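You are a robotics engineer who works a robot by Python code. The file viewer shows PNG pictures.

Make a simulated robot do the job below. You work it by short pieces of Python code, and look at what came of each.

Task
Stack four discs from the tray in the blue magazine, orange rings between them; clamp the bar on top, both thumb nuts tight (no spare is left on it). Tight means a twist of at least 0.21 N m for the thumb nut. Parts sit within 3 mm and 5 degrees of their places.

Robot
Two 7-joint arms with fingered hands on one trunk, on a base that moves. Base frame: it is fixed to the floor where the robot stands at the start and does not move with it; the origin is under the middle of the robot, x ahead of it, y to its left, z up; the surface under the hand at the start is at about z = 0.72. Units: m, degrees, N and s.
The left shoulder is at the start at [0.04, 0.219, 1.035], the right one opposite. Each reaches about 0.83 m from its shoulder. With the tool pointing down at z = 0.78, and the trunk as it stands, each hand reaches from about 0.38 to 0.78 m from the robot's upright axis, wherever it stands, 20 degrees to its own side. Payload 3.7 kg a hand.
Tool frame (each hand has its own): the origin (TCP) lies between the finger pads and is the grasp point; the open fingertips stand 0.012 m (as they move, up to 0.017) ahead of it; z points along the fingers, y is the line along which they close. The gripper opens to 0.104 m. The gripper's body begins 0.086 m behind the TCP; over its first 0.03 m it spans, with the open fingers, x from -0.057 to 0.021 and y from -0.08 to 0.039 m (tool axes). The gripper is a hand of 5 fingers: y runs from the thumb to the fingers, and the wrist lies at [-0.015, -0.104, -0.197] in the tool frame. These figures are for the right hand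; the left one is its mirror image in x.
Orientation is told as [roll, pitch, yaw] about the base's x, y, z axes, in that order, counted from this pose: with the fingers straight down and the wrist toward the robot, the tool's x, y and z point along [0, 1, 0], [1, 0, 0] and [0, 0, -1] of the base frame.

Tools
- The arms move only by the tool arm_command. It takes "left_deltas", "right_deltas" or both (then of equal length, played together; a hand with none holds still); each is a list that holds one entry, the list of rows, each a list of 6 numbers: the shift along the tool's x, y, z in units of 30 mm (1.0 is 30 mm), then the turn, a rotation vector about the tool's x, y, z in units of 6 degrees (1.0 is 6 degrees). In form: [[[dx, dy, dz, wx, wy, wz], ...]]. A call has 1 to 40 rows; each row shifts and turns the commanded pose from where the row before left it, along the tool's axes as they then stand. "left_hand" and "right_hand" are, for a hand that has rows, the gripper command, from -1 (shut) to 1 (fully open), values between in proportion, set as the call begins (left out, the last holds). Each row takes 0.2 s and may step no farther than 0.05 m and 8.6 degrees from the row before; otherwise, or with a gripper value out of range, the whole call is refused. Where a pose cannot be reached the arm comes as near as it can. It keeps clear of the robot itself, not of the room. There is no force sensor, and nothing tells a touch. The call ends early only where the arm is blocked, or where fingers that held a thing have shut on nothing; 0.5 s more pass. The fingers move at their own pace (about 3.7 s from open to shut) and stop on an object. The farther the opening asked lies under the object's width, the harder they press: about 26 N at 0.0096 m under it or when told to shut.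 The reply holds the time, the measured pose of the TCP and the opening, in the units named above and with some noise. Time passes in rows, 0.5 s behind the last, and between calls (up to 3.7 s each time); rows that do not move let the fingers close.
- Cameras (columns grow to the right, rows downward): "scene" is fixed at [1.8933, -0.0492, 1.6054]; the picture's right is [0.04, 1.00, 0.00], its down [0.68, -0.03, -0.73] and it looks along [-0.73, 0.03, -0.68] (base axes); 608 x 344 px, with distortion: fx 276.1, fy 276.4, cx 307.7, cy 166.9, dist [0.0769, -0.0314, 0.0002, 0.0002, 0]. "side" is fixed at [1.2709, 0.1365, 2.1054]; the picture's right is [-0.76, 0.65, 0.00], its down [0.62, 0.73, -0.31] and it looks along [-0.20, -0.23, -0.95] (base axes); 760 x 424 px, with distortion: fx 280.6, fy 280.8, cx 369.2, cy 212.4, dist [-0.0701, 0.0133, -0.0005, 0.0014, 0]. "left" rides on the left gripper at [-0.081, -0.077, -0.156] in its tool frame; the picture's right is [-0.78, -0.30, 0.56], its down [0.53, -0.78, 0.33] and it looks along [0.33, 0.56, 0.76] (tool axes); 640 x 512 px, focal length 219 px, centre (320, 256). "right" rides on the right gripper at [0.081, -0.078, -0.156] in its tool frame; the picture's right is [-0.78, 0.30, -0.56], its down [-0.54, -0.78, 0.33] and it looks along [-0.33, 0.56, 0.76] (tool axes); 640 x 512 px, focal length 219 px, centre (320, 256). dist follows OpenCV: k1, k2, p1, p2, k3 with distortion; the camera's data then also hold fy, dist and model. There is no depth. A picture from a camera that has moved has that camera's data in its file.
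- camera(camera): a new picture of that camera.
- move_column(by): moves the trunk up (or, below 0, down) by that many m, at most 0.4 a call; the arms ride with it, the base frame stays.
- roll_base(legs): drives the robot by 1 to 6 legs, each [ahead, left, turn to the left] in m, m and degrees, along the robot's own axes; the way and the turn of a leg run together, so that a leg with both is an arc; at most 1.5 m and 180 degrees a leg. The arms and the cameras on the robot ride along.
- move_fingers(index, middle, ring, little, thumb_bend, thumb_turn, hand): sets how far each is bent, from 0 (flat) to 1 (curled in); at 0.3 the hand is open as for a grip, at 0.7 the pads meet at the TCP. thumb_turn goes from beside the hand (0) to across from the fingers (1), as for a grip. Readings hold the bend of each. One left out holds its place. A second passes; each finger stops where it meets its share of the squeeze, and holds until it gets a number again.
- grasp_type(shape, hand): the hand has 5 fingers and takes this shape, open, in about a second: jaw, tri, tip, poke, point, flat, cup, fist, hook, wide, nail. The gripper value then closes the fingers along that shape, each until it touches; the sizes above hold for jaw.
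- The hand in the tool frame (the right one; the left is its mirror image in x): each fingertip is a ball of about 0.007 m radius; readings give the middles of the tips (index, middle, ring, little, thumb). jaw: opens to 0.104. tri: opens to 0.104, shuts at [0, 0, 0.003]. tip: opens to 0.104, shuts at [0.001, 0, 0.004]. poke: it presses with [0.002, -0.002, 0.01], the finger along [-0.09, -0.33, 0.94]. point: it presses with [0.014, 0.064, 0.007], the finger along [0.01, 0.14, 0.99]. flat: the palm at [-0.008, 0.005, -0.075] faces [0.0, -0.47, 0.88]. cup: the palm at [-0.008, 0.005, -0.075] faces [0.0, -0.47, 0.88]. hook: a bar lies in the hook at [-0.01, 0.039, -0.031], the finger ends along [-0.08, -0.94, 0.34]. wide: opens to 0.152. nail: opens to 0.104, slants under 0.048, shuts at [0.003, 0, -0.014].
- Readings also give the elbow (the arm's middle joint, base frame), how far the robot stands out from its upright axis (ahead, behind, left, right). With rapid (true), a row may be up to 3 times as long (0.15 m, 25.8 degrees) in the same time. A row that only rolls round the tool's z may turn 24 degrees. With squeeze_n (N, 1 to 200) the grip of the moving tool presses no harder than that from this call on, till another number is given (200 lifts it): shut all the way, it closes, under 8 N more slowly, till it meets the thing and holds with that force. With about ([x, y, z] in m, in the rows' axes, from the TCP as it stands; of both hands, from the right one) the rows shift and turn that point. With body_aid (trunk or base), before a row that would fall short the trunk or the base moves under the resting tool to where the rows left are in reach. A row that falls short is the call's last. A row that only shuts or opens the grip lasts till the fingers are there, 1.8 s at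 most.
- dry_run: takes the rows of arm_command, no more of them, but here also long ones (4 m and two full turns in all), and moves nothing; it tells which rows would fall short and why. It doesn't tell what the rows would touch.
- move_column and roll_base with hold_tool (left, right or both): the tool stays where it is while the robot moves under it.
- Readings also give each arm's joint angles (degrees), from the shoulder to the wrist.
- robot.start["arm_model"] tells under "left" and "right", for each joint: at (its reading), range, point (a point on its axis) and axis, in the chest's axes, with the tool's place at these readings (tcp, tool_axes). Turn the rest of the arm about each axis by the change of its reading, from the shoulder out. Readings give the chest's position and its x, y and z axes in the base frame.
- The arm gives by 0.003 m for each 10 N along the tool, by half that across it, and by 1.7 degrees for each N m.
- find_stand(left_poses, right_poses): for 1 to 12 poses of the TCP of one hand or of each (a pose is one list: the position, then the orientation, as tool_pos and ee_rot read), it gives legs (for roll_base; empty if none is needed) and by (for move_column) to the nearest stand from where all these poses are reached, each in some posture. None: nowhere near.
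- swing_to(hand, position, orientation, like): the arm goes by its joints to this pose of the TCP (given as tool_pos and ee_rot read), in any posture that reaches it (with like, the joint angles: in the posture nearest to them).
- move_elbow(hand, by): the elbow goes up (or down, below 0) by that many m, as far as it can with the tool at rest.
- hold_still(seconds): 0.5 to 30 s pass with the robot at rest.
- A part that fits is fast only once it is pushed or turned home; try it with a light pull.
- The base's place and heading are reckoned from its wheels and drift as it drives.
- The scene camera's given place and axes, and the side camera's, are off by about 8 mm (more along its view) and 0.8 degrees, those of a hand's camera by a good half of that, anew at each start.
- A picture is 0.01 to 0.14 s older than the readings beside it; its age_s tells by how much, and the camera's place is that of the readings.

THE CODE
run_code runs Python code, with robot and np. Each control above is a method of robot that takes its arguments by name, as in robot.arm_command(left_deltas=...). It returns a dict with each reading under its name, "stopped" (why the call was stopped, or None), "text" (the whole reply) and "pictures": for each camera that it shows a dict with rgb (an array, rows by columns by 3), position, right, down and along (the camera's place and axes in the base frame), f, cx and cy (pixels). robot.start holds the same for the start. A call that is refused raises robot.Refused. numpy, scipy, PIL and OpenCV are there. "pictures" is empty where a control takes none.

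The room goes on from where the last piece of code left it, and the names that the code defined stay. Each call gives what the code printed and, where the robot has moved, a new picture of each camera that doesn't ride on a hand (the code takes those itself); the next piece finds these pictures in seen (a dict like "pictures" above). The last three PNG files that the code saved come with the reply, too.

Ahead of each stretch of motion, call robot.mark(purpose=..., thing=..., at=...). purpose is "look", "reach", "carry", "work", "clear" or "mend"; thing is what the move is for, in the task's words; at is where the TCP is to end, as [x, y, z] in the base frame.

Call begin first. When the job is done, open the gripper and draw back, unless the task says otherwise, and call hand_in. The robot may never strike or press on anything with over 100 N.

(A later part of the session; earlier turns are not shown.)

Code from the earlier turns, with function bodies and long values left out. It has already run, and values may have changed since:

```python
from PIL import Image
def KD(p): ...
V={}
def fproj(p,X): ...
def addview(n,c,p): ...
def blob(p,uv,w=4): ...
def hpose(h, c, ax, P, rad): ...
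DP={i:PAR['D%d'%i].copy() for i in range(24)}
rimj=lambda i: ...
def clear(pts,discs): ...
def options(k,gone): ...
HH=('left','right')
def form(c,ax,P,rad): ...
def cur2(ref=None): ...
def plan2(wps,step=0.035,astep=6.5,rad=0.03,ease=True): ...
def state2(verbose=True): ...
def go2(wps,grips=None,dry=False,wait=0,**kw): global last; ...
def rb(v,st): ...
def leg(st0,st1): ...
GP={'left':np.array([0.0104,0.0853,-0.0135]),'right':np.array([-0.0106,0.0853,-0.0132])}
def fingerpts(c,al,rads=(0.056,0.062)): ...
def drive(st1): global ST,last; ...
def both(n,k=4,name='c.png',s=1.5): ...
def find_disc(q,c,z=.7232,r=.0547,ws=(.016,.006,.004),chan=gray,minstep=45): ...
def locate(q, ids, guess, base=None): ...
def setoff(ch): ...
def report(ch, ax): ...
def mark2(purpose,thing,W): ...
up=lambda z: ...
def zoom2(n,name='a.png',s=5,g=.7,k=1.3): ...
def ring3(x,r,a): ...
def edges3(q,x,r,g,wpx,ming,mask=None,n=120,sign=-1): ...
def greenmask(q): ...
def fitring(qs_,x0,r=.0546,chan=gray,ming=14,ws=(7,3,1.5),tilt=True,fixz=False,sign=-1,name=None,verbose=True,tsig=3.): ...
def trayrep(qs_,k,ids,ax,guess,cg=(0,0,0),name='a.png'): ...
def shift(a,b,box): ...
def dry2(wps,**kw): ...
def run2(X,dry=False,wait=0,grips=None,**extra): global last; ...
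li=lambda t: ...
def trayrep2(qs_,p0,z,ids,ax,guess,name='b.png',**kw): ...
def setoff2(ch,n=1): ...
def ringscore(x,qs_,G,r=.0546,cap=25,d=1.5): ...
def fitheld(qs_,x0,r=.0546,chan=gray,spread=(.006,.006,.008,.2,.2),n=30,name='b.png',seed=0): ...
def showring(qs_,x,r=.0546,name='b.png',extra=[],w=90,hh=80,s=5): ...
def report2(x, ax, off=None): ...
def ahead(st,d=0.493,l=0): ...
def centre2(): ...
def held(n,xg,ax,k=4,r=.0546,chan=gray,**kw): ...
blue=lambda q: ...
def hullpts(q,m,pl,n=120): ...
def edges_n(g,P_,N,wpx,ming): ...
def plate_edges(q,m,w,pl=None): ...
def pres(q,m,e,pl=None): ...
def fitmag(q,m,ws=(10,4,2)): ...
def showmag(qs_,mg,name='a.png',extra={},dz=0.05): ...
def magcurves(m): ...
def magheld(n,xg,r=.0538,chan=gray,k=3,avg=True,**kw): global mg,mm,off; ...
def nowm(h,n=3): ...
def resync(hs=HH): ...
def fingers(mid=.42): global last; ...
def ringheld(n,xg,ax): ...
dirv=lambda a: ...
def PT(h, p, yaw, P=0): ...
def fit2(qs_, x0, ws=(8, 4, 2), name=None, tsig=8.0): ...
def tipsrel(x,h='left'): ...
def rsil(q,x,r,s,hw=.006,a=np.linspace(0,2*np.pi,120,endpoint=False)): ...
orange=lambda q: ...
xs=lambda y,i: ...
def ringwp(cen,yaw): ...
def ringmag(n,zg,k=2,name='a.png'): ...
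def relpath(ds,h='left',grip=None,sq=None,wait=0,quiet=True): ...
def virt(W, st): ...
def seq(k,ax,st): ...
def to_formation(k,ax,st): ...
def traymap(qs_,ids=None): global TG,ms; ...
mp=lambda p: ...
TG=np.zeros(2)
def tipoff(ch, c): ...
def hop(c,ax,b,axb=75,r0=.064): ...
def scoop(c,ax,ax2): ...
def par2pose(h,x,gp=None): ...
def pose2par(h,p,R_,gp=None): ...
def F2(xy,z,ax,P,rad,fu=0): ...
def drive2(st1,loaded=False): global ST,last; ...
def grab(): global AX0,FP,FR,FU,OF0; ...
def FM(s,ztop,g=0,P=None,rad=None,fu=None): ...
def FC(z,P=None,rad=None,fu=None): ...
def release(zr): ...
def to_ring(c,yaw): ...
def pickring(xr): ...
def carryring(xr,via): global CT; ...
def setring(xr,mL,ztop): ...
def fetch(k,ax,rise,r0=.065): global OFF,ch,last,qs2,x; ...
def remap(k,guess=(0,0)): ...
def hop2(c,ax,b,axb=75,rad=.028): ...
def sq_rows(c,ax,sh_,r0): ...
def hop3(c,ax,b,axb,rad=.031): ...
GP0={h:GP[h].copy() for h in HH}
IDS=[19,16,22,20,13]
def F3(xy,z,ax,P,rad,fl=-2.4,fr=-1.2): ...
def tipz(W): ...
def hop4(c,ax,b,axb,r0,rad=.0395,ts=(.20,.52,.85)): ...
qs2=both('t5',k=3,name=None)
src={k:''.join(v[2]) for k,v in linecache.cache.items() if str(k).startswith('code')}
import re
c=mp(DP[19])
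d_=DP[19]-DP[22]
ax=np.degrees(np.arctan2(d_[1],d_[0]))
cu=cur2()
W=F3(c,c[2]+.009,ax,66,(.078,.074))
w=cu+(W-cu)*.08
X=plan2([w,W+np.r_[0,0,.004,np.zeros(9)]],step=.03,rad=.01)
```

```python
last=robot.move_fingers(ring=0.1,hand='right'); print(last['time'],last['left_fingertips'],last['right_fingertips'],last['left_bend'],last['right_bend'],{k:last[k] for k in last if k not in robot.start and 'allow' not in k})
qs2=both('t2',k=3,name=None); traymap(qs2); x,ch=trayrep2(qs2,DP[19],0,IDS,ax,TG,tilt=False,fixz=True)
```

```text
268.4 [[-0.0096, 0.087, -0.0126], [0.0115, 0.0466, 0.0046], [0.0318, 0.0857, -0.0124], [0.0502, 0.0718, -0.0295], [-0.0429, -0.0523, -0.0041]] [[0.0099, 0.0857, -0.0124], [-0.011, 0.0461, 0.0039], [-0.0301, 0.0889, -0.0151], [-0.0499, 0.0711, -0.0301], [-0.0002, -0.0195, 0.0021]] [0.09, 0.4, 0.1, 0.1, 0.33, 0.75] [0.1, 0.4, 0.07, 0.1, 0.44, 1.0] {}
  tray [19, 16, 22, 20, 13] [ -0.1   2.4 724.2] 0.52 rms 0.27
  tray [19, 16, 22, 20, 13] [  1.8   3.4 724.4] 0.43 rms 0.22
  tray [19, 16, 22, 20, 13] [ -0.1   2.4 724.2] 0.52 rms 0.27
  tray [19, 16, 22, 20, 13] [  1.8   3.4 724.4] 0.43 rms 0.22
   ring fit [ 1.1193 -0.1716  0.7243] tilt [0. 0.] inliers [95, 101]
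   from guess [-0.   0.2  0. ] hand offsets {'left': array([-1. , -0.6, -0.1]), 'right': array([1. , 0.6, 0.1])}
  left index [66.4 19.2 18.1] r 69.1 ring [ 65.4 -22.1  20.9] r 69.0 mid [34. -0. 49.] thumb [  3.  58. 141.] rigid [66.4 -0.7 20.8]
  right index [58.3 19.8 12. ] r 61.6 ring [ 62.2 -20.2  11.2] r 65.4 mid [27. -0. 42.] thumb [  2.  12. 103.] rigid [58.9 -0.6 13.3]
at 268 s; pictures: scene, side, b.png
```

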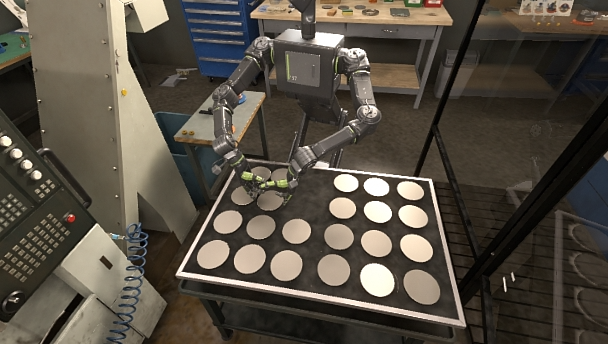

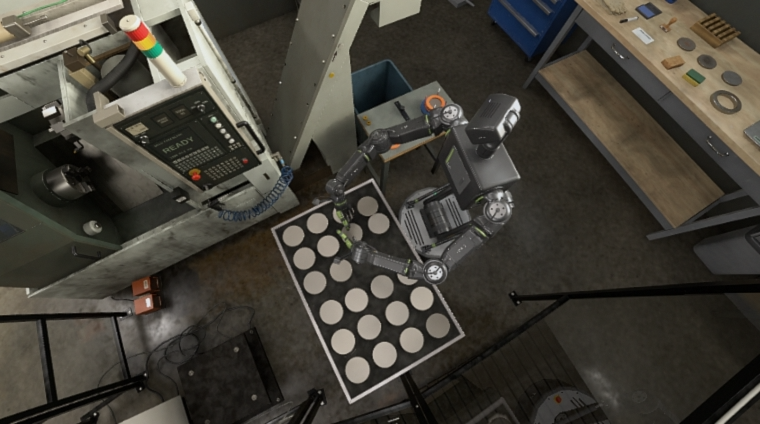

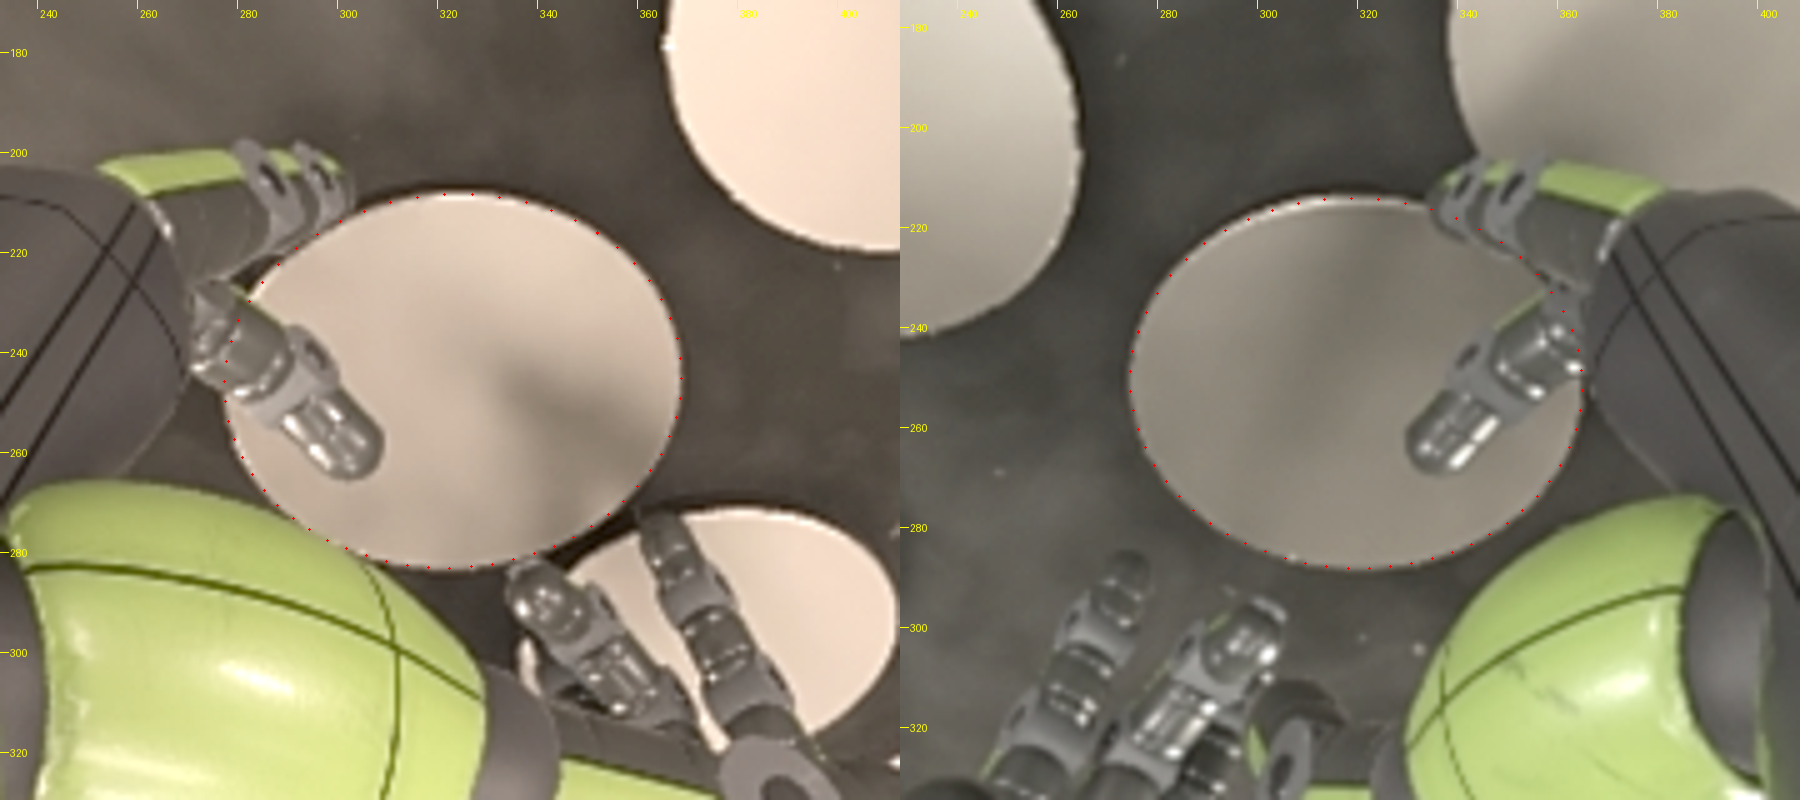

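```python
c=x[:3].copy(); tipoff(ch,c); FL,FRt=0.,-1.2
G=lambda z,P,rad,s=(0,0,0):F3(c+np.array(s),c[2]+z,ax,P,rad,FL,FRt)
def chk(n='t4',k=2,g=(0,0),z=0,name=None,**kw):
    global qs2,x,ch
    qs2=both(n,k=k,name=name); kw=dict(dict(tilt=False,fixz=True),**kw); x,ch=trayrep2(qs2,DP[KD]+np.array(g),z,[i for i in IDS if i!=KD],ax,TG,**kw)
    for h in HH: print('   ',h,(np.array(last[h+'_fingertips'])[[0,2]]*1e3).round(1).tolist(),last[h+'_bend'])
KD=19
X=[G(.007,66,(.064,.0595)),G(.001,66,(.061,.059)),G(-.002,66,(.059,.0585))]
if run2(X,dry=True):
    mark2('reach','disc',X[-1]); run2(X); chk()
```

```text
OFF {'left': array([ 0.8, -5.8,  0.5]), 'right': array([ 2.1, -6.2,  2.7])}
3 max step 12.3 2.4 every row is in reach
t 270.2 rows 3 stop None {}
  left err mm [-0.7  5.7  0.5] deg [ 0.16 -0.35 -0.06] mid [ 1.1262 -0.146   0.7512] ring [ 1.1171 -0.109   0.7224] q [69, 26, -80, 64, -84, 63, -54] el z 1.0207
  right err mm [-1.4  7.1 -1.2] deg [-0.01 -0.44 -0.04] mid [ 1.1123 -0.1965  0.7526] ring [ 1.0847 -0.2202  0.7236] q [69, 10, -73, 45, -87, 73, -68] el z 1.0108
Traceback (most recent call last):
  File "code49", line 11, in locate
    c,n,uv=find_disc(q,base[i]+guess,ws=(.012,.005))
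           ~~~~~~~~~^^^^^^^^^^^^^^^^^^^^^^^^^^^^^^^^
  File "code47", line 20, in find_disc
    uv=edge_circle(q,c,r,z,g,w=w,minstep=minstep,n=120)
  File "code16", line 12, in edge_circle
    rs=np.linspace(r-w,r+w,61); uv=proj(p,np.c_[c[0]+rs*np.cos(a),c[1]+rs*np.sin(a),np.full(61,z)])
                                   ~~~~^^^^^^^^^^^^^^^^^^^^^^^^^^^^^^^^^^^^^^^^^^^^^^^^^^^^^^^^^^^^
  File "code2", line 14, in proj
    X=np.atleast_2d(X).astype(float); K,D=KD(p); Y=(X-p['position'])@Rc(p).T
                                          ~~^^^
TypeError: 'int' object is not callable
at 270 s; pictures: scene, side
```

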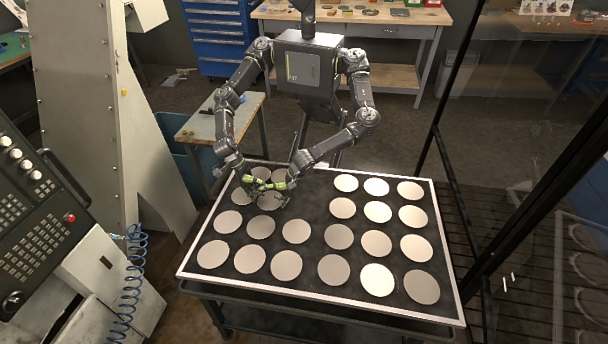

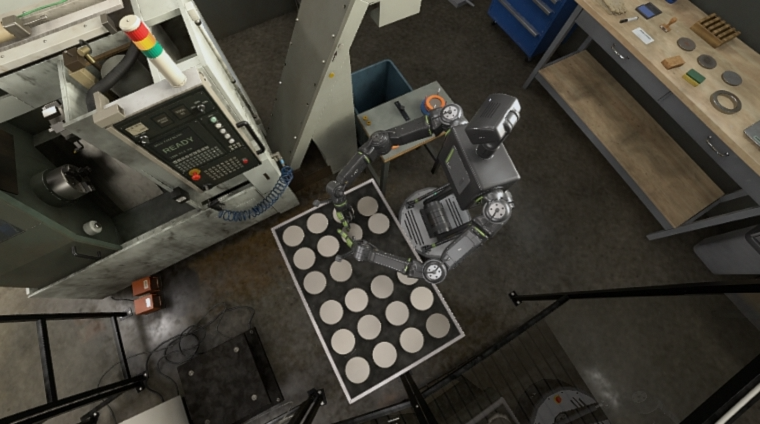

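```python
m_=re.search(r'(?ms)^def KD\(.*?(?=^\S)',src['code2']); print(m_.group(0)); exec(m_.group(0))
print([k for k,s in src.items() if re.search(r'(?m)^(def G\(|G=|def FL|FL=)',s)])
DISC=19
def chk(n='t4',k=2,g=(0,0),z=0,name=None,**kw):
    global qs2,x,ch
    qs2=both(n,k=k,name=name); kw=dict(dict(tilt=False,fixz=True),**kw); x,ch=trayrep2(qs2,DP[DISC]+np.array(g),z,[i for i in IDS if i!=DISC],ax,TG,**kw)
    for h in HH: print('   ',h,(np.array(last[h+'_fingertips'])[[0,2]]*1e3).round(1).tolist(),last[h+'_bend'])
chk(k=3)
```

```text
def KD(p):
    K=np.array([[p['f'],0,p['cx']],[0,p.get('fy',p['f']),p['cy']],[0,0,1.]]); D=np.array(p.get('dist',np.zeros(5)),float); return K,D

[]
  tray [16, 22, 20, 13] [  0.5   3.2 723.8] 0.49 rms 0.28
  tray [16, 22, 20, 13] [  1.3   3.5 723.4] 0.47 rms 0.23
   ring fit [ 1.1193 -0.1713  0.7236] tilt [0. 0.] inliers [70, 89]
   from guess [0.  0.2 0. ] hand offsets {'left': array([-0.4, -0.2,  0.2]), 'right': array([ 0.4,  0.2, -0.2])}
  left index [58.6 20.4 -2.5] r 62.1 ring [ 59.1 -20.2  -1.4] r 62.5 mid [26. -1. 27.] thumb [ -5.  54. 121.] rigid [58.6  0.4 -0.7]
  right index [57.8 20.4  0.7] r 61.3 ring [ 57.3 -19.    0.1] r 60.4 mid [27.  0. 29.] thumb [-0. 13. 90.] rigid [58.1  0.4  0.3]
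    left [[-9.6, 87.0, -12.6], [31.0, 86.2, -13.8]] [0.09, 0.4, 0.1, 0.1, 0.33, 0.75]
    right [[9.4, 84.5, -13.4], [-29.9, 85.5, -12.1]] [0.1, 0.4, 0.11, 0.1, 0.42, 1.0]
at 270 s; pictures: b.png
```

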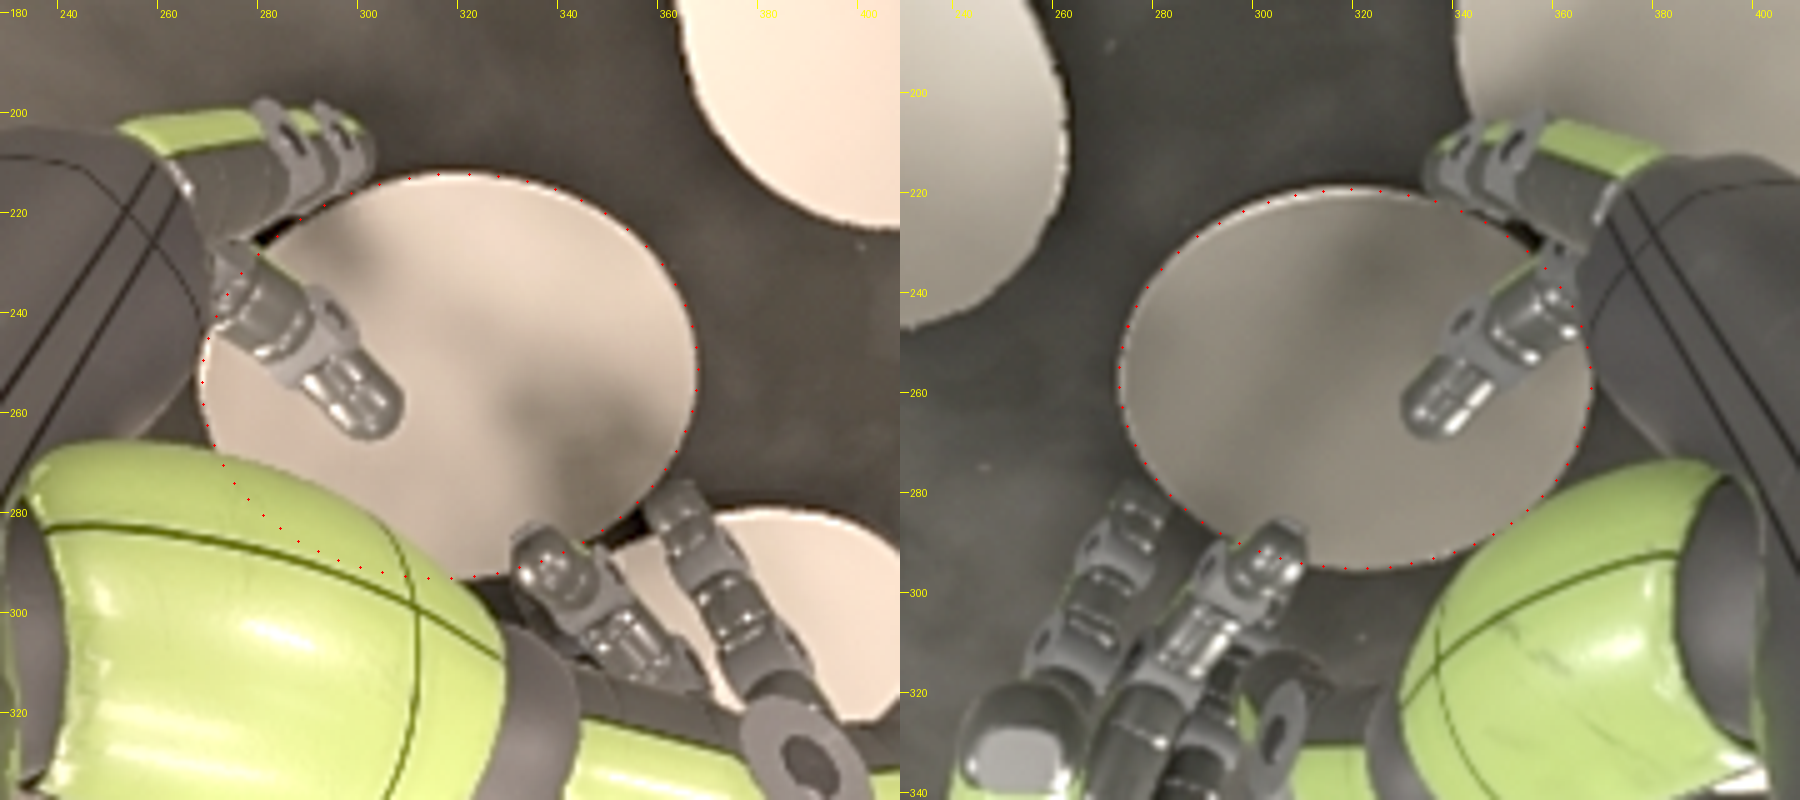

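```python
c=x[:3].copy(); tipoff(ch,c)
X=[G(-.004,66,(.0585,.058))]
run2(X); chk(k=3)
```

```text
OFF {'left': array([ 0.7, -6. ,  1.2]), 'right': array([ 1.2, -7.2,  1. ])}
t 270.9 rows 1 stop None {}
  left err mm [-1.2  5.9  1.6] deg [-0.33 -0.3  -0.2 ] mid [ 1.1254 -0.1458  0.7504] ring [ 1.1158 -0.1107  0.7218] q [70, 26, -80, 64, -84, 64, -54] el z 1.0163
  right err mm [-2.   4.7  0.9] deg [-0.36 -0.44 -0.01] mid [ 1.1108 -0.1995  0.7505] ring [ 1.0837 -0.2212  0.7231] q [69, 10, -73, 45, -87, 73, -68] el z 1.0086
  tray [16, 22, 20, 13] [ -0.9   2.8 723. ] 0.49 rms 0.29
  tray [16, 22, 20, 13] [  1.    1.1 724.5] 0.48 rms 0.25
   ring fit [ 1.1184 -0.1726  0.7238] tilt [0. 0.] inliers [76, 85]
   from guess [-0.   0.3  0. ] hand offsets {'left': array([-1. ,  0.8, -0.7]), 'right': array([ 1. , -0.8,  0.7])}
  left index [59.6 20.8 -2.4] r 63.1 ring [ 57.8 -19.6  -1.2] r 61.1 mid [27. -0. 27.] thumb [ -5.  55. 121.] rigid [59.6  0.8 -0.4]
  right index [56.7 18.6 -3.3] r 59.7 ring [ 56.2 -20.   -1.4] r 59.6 mid [27. -1. 26.] thumb [ 1. 12. 87.] rigid [59.1 -0.6 -2.7]
    left [[-9.6, 87.0, -12.6], [30.8, 85.4, -11.7]] [0.09, 0.4, 0.1, 0.1, 0.33, 0.75]
    right [[8.6, 84.5, -11.1], [-30.0, 83.3, -10.7]] [0.11, 0.4, 0.12, 0.1, 0.43, 1.0]
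at 271 s; pictures: scene, side, b.png
```

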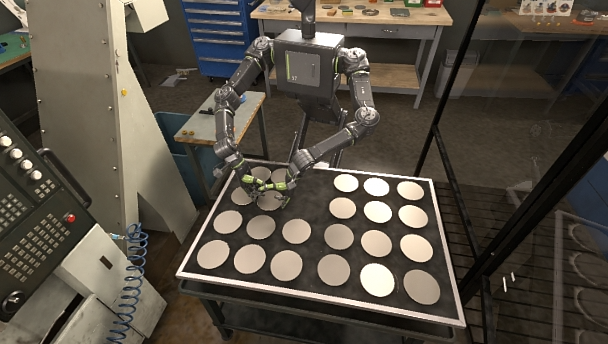

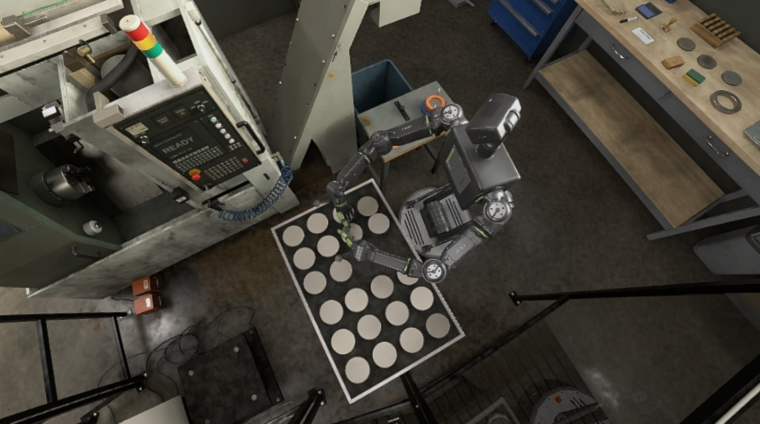

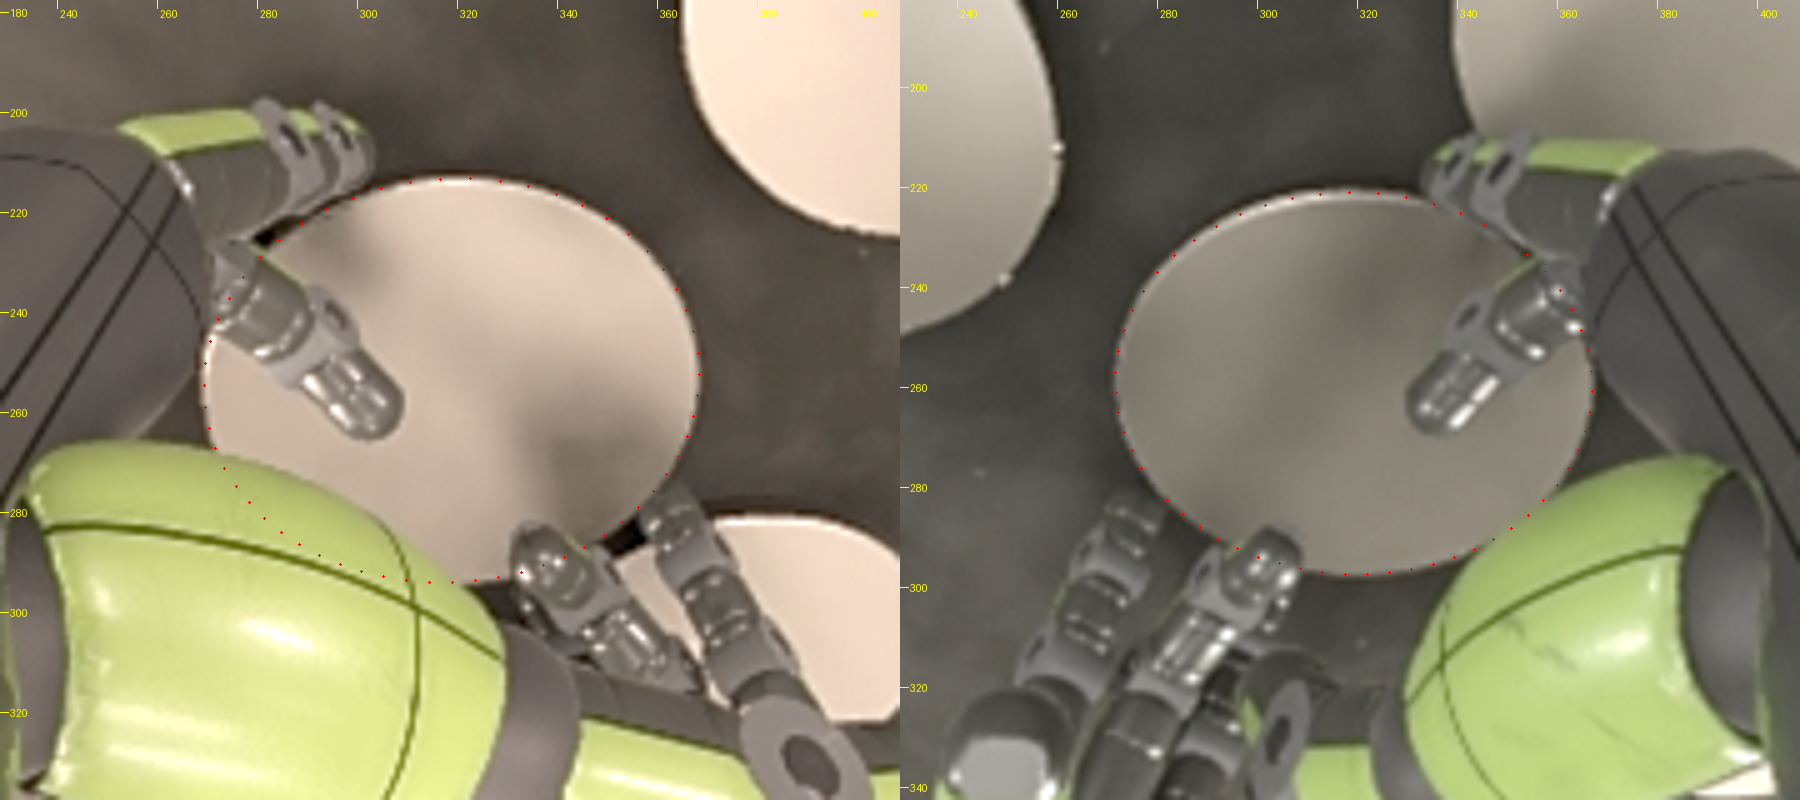

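```python
u=dirv(ax); f_=np.array([u[1],-u[0],0])
X=[G(-.0036,67,.054),G(-.0034,70,.047),G(-.0023,75,.0415,.001*u),G(-.0003,81,.039,.002*u),G(.003,87,.0385,.003*u),G(.008,93,.0385,.003*u),G(.013,97,.0385,.003*u)]
if run2(X,dry=True):
    mark2('carry','disc',X[-1]); run2(X); chk(k=1,g=.003*u[:2],z=.008,name='c.png',tilt=True,fixz=False,ws=(9,4,1.5))
```

```text
7 max step 11.0 6.0 every row is in reach
t 272.8 rows 7 stop None {}
  left err mm [ 0.9 11.5 -3.9] deg [-1.95 -0.03  0.23] mid [ 1.1288 -0.137   0.7742] ring [ 1.1125 -0.1152  0.7301] q [55, 31, -62, 57, -61, 63, -84] el z 0.9639
  right err mm [-1.6  0.3 -6.3] deg [-2.68 -0.43  0.26] mid [ 1.1116 -0.2026  0.7719] ring [ 1.085  -0.216   0.7227] q [61, 12, -56, 32, -68, 77, -93] el z 0.9744
  tray [16, 22, 20, 13] [ -1.9   4.2 724. ] 0.45 rms 0.31
  tray [16, 22, 20] [  2.    3.2 722.8] 0.62 rms 0.31
   ring fit [ 1.1204 -0.1712  0.7243] tilt [0.3 0.4] inliers [80, 81]
   from guess [ 1.4 -2.9  0.9] hand offsets {'left': array([-1.6,  0.5,  0.6]), 'right': array([ 1.6, -0.5, -0.6])}
  left index [52.4 21.3  5.7] r 56.6 ring [ 51.1 -22.4   5.2] r 55.8 mid [35. -0. 49.] thumb [ 53.  54. 147.] rigid [49.7  0.9  9.1]
  right index [53.8 21.1 -2.6] r 57.8 ring [ 53.3 -22.3  -1. ] r 57.7 mid [33. -1. 48.] thumb [ 41.  13. 112.] rigid [46.7 -1.3  7.9]
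    left [[-10.0, 88.5, -16.5], [33.7, 89.0, -15.3]] [0.06, 0.4, 0.06, 0.1, 0.33, 0.76]
    right [[12.0, 94.6, -21.2], [-31.4, 94.2, -20.3]] [0.01, 0.4, 0.03, 0.1, 0.43, 1.0]
at 273 s; pictures: scene, side, c.png, b.png
```

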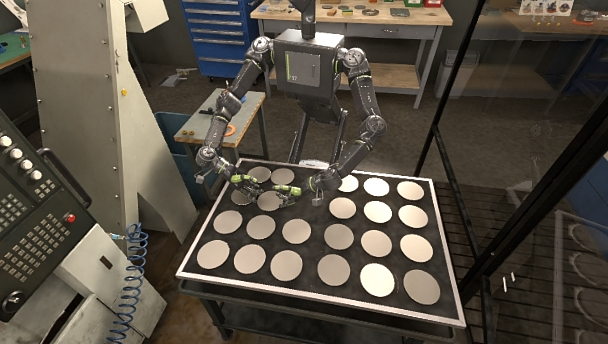

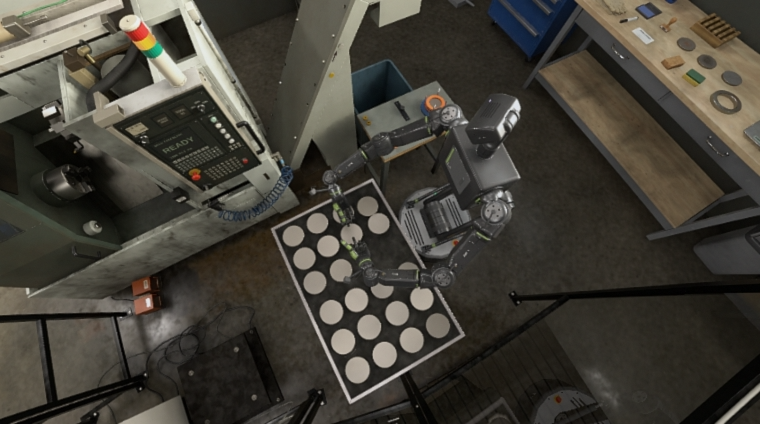

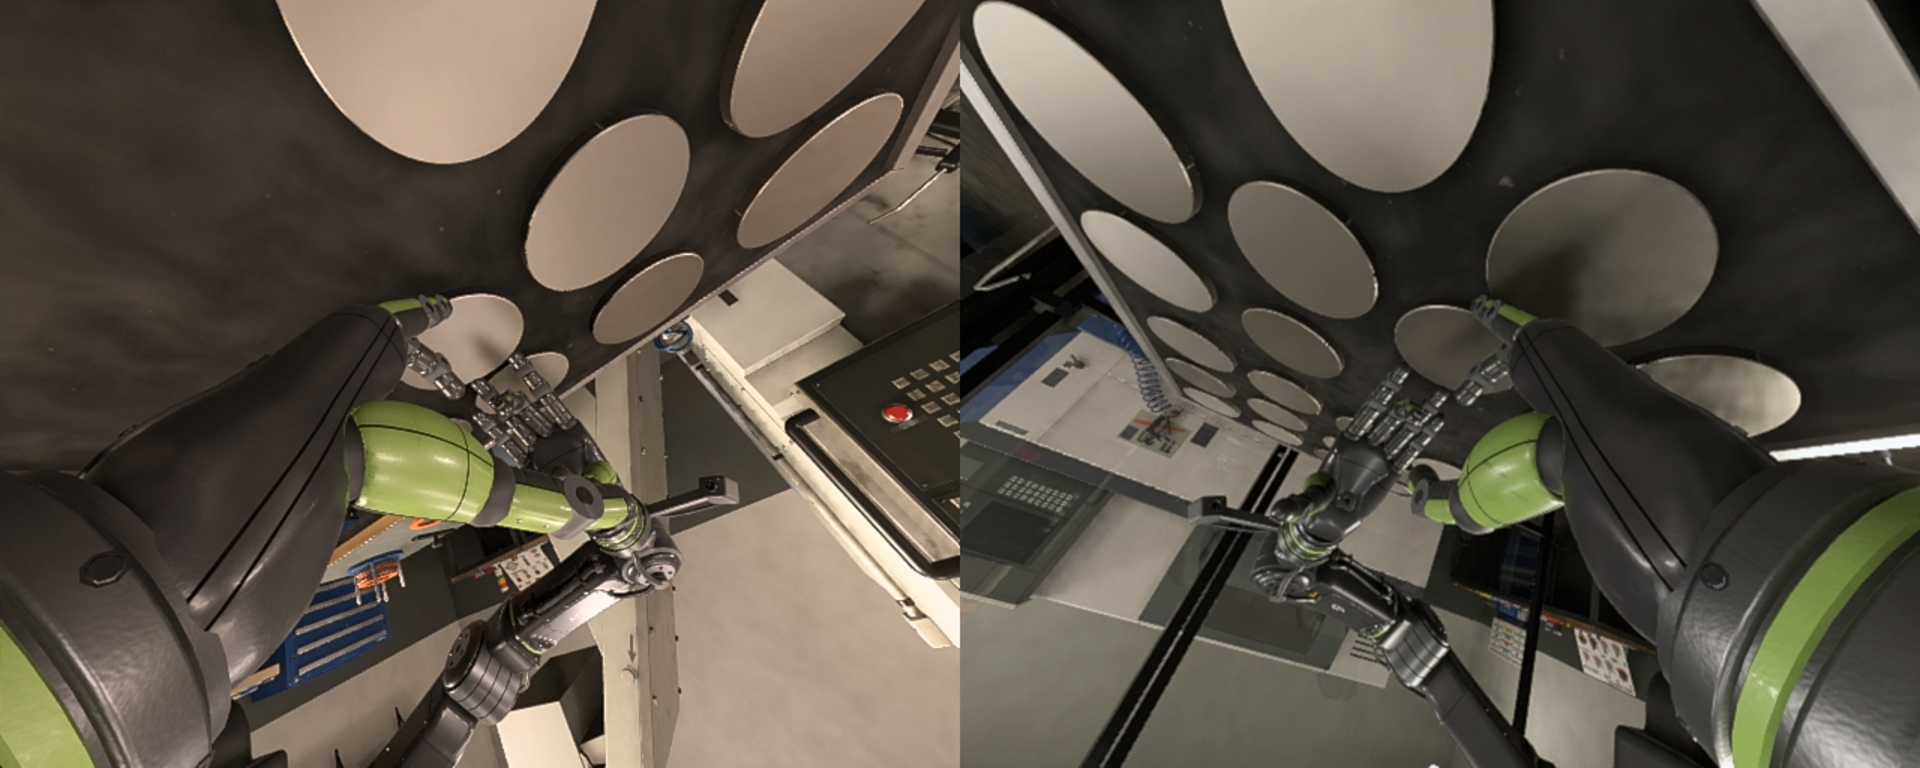

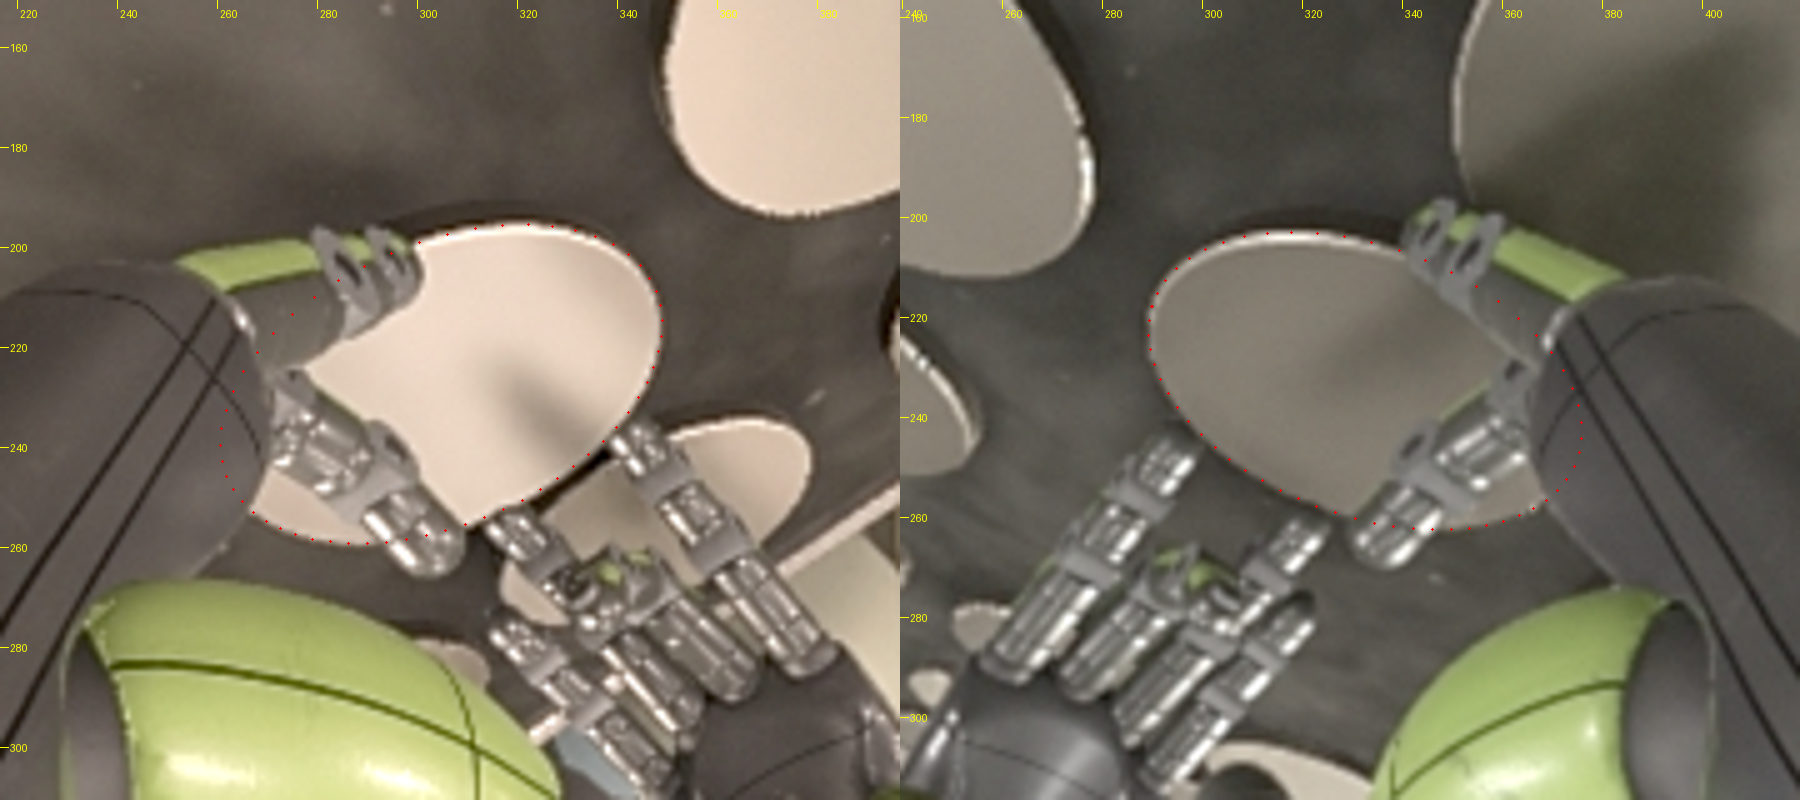

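```python
V['k1L'],V['k1R']=V['t4L'],V['t4R']; l0=last
last=robot.hold_still(seconds=0.5); print(last['time']); state2()
chk('k2',k=3,g=.003*u[:2],z=.0,name=None,tilt=True,fixz=False,ws=(9,4,1.5))
for s_ in 'LR': print(V['k1'+s_]['position'],V['k2'+s_]['position'],V['k1'+s_].get('age_s'),V['k2'+s_].get('age_s'))
```

```text
273.3
  left err mm [ 0.9 12.  -4.4] deg [-2.01 -0.04  0.3 ] mid [ 1.1289 -0.1366  0.7736] ring [ 1.1118 -0.1158  0.7295] q [55, 31, -62, 57, -61, 63, -84] el z 0.9646
  right err mm [-1.3  0.5 -6.7] deg [-2.39 -0.17  0.27] mid [ 1.112  -0.2022  0.7715] ring [ 1.0863 -0.2155  0.7217] q [61, 12, -56, 32, -68, 77, -93] el z 0.9762
  tray [16, 22, 20, 13] [ -1.9   4.9 725.2] 0.29 rms 0.32
  tray [16, 22, 20, 13] [  2.    3.6 722.3] 0.54 rms 0.31
   ring fit [ 1.121  -0.1702  0.7242] tilt [0.2 0.1] inliers [77, 80]
   from guess [ 1.6 -2.6  0.5] hand offsets {'left': array([-1.8,  0.9,  1.4]), 'right': array([ 1.8, -0.9, -1.4])}
  left index [50.7 21.2  5.6] r 54.9 ring [ 49.  -22.8   3.8] r 54.0 mid [34. -0. 48.] thumb [ 52.  54. 146.] rigid [48.8  1.   7.8]
  right index [54.  20.7 -2.2] r 57.8 ring [ 53.2 -21.7  -1.1] r 57.5 mid [33. -1. 49.] thumb [ 40.  13. 113.] rigid [46.8 -1.7  8.2]
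    left [[-9.8, 87.4, -15.5], [34.2, 89.1, -14.0]] [0.07, 0.4, 0.06, 0.1, 0.33, 0.76]
    right [[12.0, 94.6, -21.2], [-30.4, 94.6, -20.3]] [0.01, 0.4, 0.03, 0.1, 0.42, 1.0]
[ 1.2671 -0.0008  0.8835] [ 1.267  -0.0004  0.8832] 0.047 0.026
[ 1.1538 -0.3915  0.8813] [ 1.1532 -0.3918  0.88  ] 0.038 0.05
at 273 s; pictures: scene, side, b.png
```

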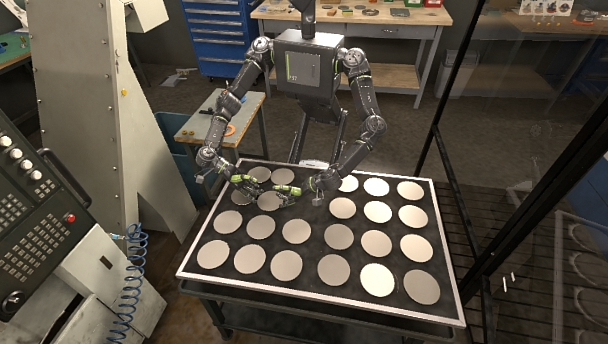

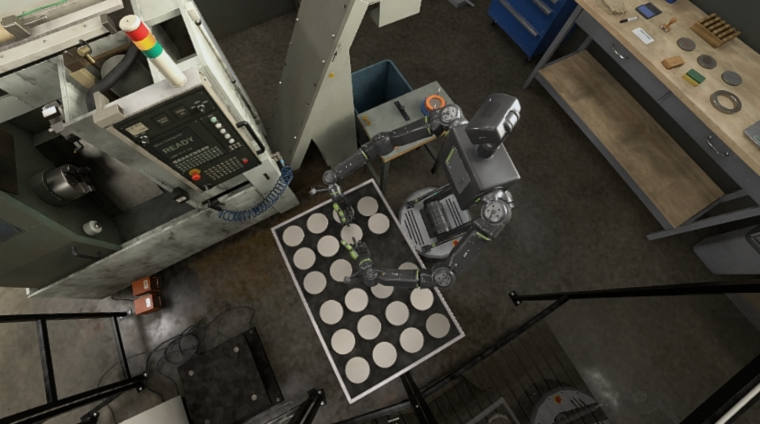

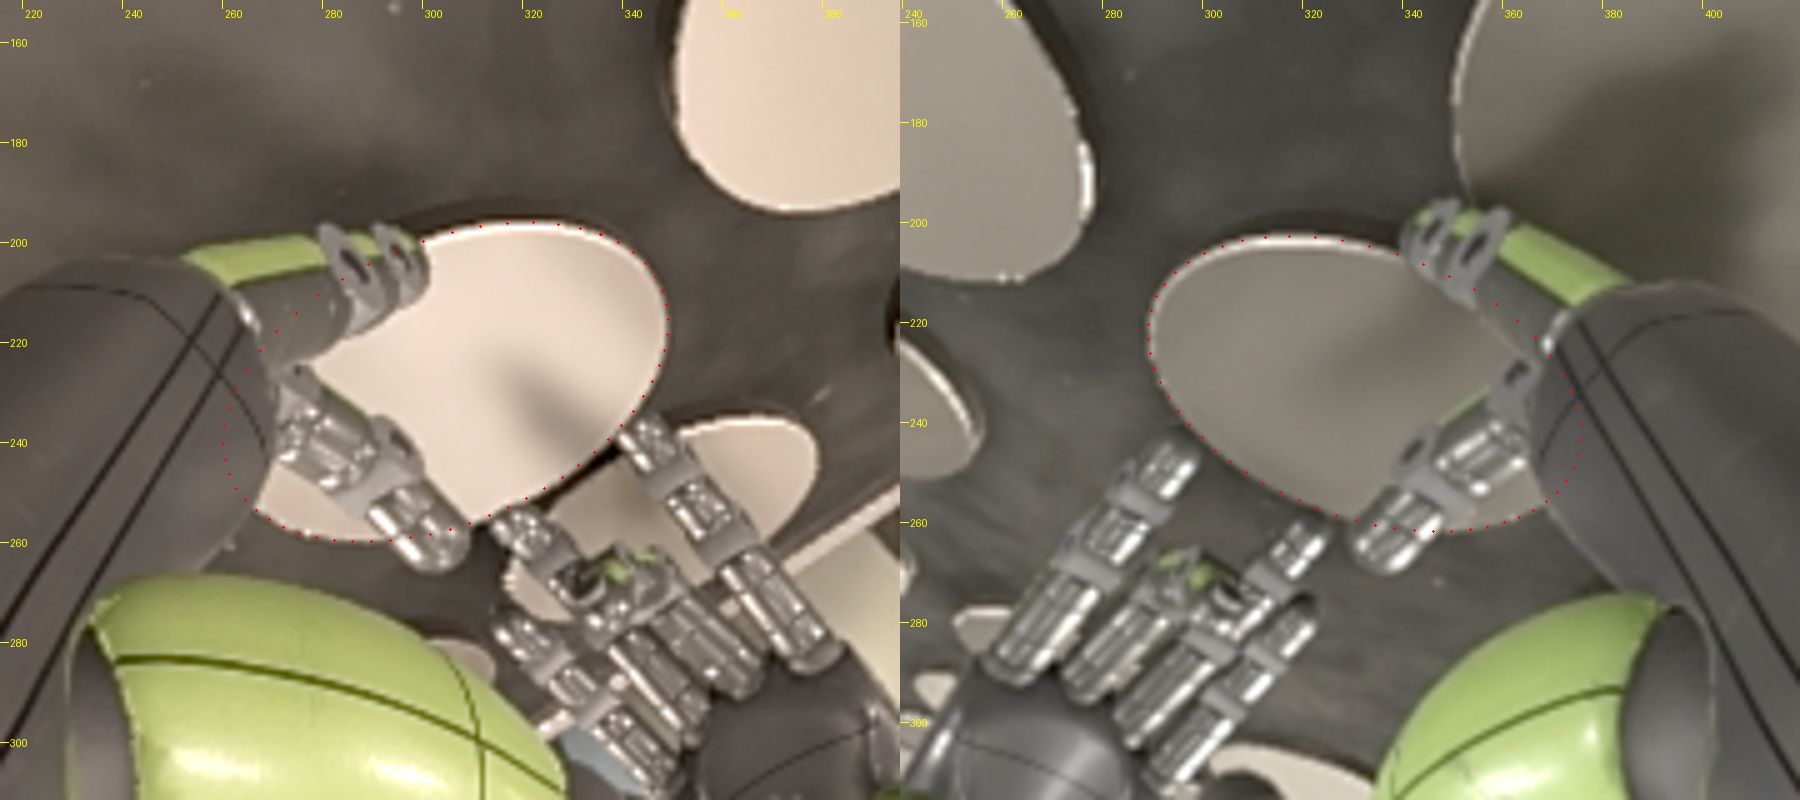

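```python
qs=both('z',k=16,name=None); o=state2(False)
from PIL import ImageDraw
def tipview(q,h,box,s=16,dq=np.zeros(3)):
    im=q['rgb'][box[1]:box[3],box[0]:box[2]].astype(float); im=(255*np.clip((im-25)/130,0,1)**.8).astype(np.uint8)
    I=Image.fromarray(im).resize(((box[2]-box[0])*s,(box[3]-box[1])*s),Image.BICUBIC); d=ImageDraw.Draw(I)
    for t in o[h][:4]:
        uv=np.ravel(fproj(q,np.atleast_2d(t+dq))); r=219*.007/((t-q['position'])@q['along'])*s; xx,yy=(uv[0]-box[0]+.5)*s,(uv[1]-box[1]+.5)*s
        d.ellipse([xx-r,yy-r,xx+r,yy+r],outline='red'); d.point([xx,yy],fill='red')
    return np.array(I)
Image.fromarray(np.hstack([tipview(qs[1],'left',(278,228,338,280),dq=ch['right']-ch['left']),tipview(qs[0],'right',(303,222,363,274),dq=ch['left']-ch['right'])])).save('a.png')
```

```text
at 273 s; pictures: a.png
```

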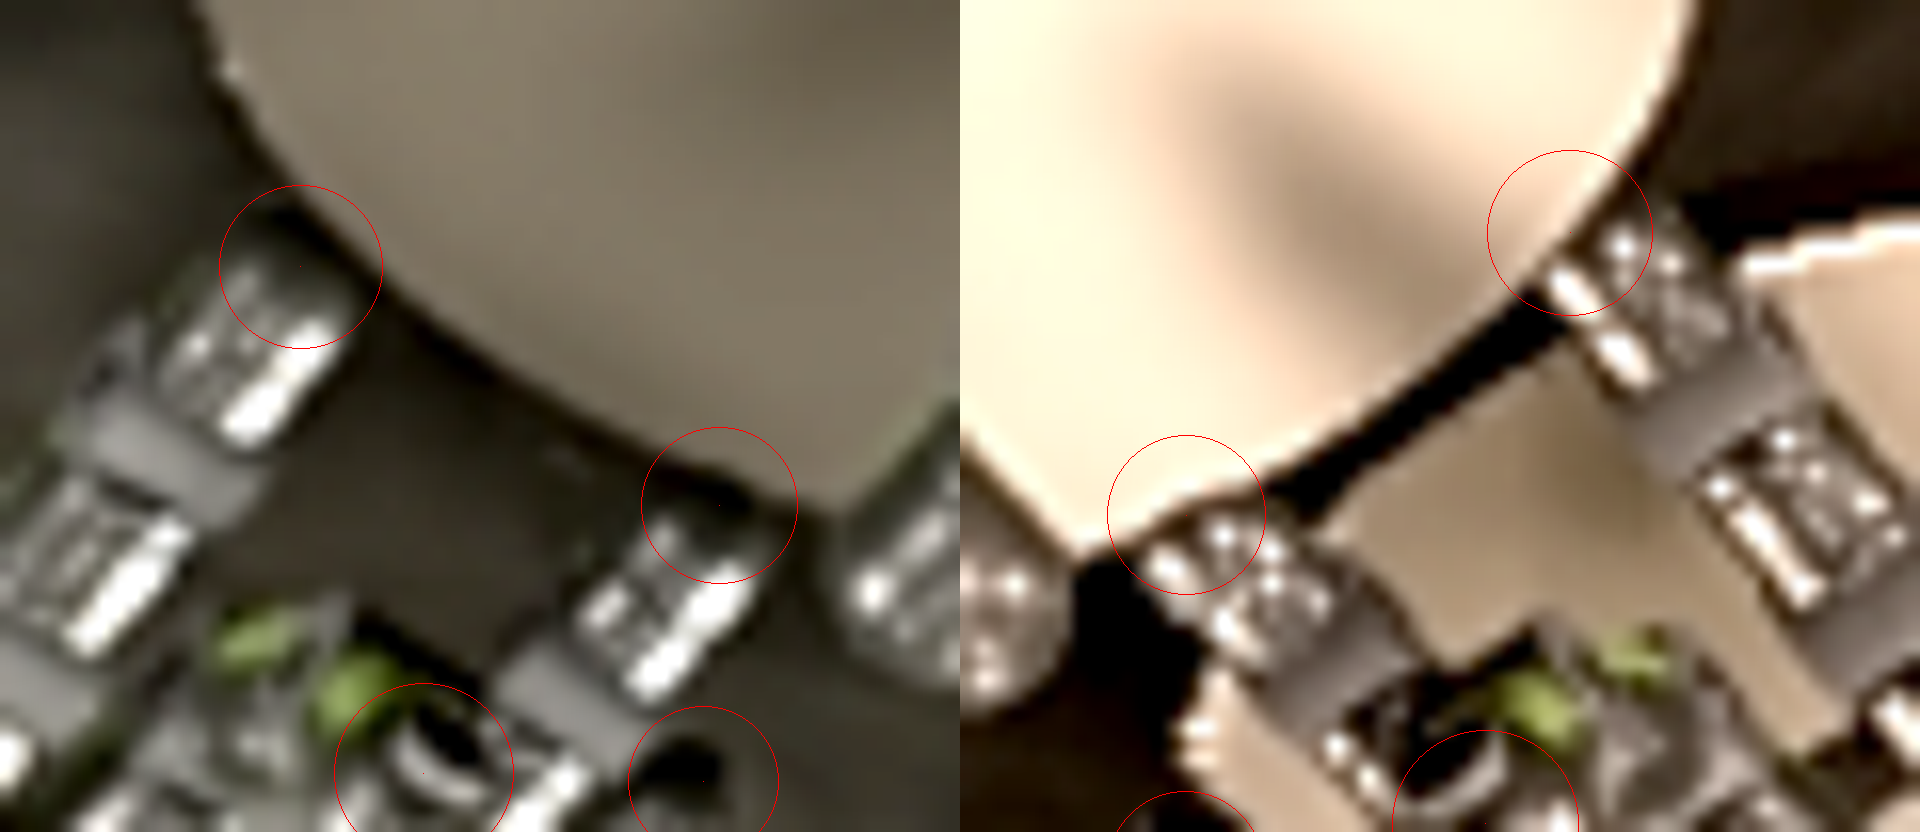

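```python
DP[19]=DP[19]+(x[:2]-np.mean([locate(q,[16,22,20,13],TG)(DP[19]) for q in qs2],0)[:2]); print(DP[19],np.linalg.norm(DP[19]-DP[22]))
c=np.r_[x[:2],c[2]]; FL,FRt=-.5,-.8
X=[G(.013,94,.049),G(.013,87,(.060,.058)),G(.014,79,(.063,.059)),G(.014,71,(.063,.059)),G(.014,64,(.063,.059)),G(.014,60,(.063,.059))]
if run2(X,dry=True):
    mark2('mend','disc',X[-1]); run2(X); print(last['left_bend'],last['right_bend'])
    for h in HH:
        if max(abs(last[h+'_bend'][i]-.1) for i in(0,2))>.012: last=robot.move_fingers(index=0.1,ring=0.1,hand=h)
    chk(k=3)
```

```text
tray [16, 22, 20, 13] [ -1.9   4.9 725.2] 0.29 rms 0.32
  tray [16, 22, 20, 13] [  2.    3.6 722.3] 0.54 rms 0.31
[ 1.1213 -0.1738] 0.11779251772166474
6 max step 12.0 8.0 every row is in reach
t 275.6 rows 6 stop None {}
  left err mm [0.5 2.4 0.7] deg [ 0.27 -0.6   0.09] mid [ 1.1296 -0.1471  0.7638] ring [ 1.1149 -0.1163  0.7414] q [73, 24, -82, 63, -87, 68, -50] el z 1.0332
  right err mm [ 0.2  7.2 -1.8] deg [ 0.03 -0.15  0.21] mid [ 1.1149 -0.1936  0.7622] ring [ 1.0867 -0.2171  0.7382] q [72, 9, -76, 47, -90, 75, -62] el z 1.024
[0.09, 0.4, 0.14, 0.1, 0.11, 0.72] [0.01, 0.4, 0.13, 0.1, 0.44, 1.0]
  tray [16, 22, 20, 13] [ -0.    3.  724.1] 0.53 rms 0.27
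  tray [16, 22, 20, 13] [  1.9   3.1 723.1] 0.32 rms 0.26
   ring fit [ 1.1227 -0.1711  0.7236] tilt [-0.  0.] inliers [76, 93]
   from guess [ 0.8  0.3 -0. ] hand offsets {'left': array([-1.1, -0.2,  0.5]), 'right': array([ 1.1,  0.2, -0.5])}
  left index [60.1 21.6 15.2] r 63.9 ring [ 63.  -19.6  12.5] r 66.0 mid [25.  1. 40.] thumb [-16.  56. 130.] rigid [60.3  1.3 15. ]
  right index [57.8 18.5 13.5] r 60.7 ring [ 58.3 -22.7  12.6] r 62.6 mid [24. -2. 39.] thumb [-7. 10. 96.] rigid [58.5 -1.8 13.7]
    left [[-9.9, 84.9, -13.3], [31.3, 89.0, -14.7]] [0.09, 0.4, 0.08, 0.1, 0.33, 0.76]
    right [[9.7, 84.8, -12.7], [-31.5, 86.4, -12.3]] [0.1, 0.4, 0.1, 0.1, 0.44, 1.0]
at 278 s; pictures: scene, side, b.png
```

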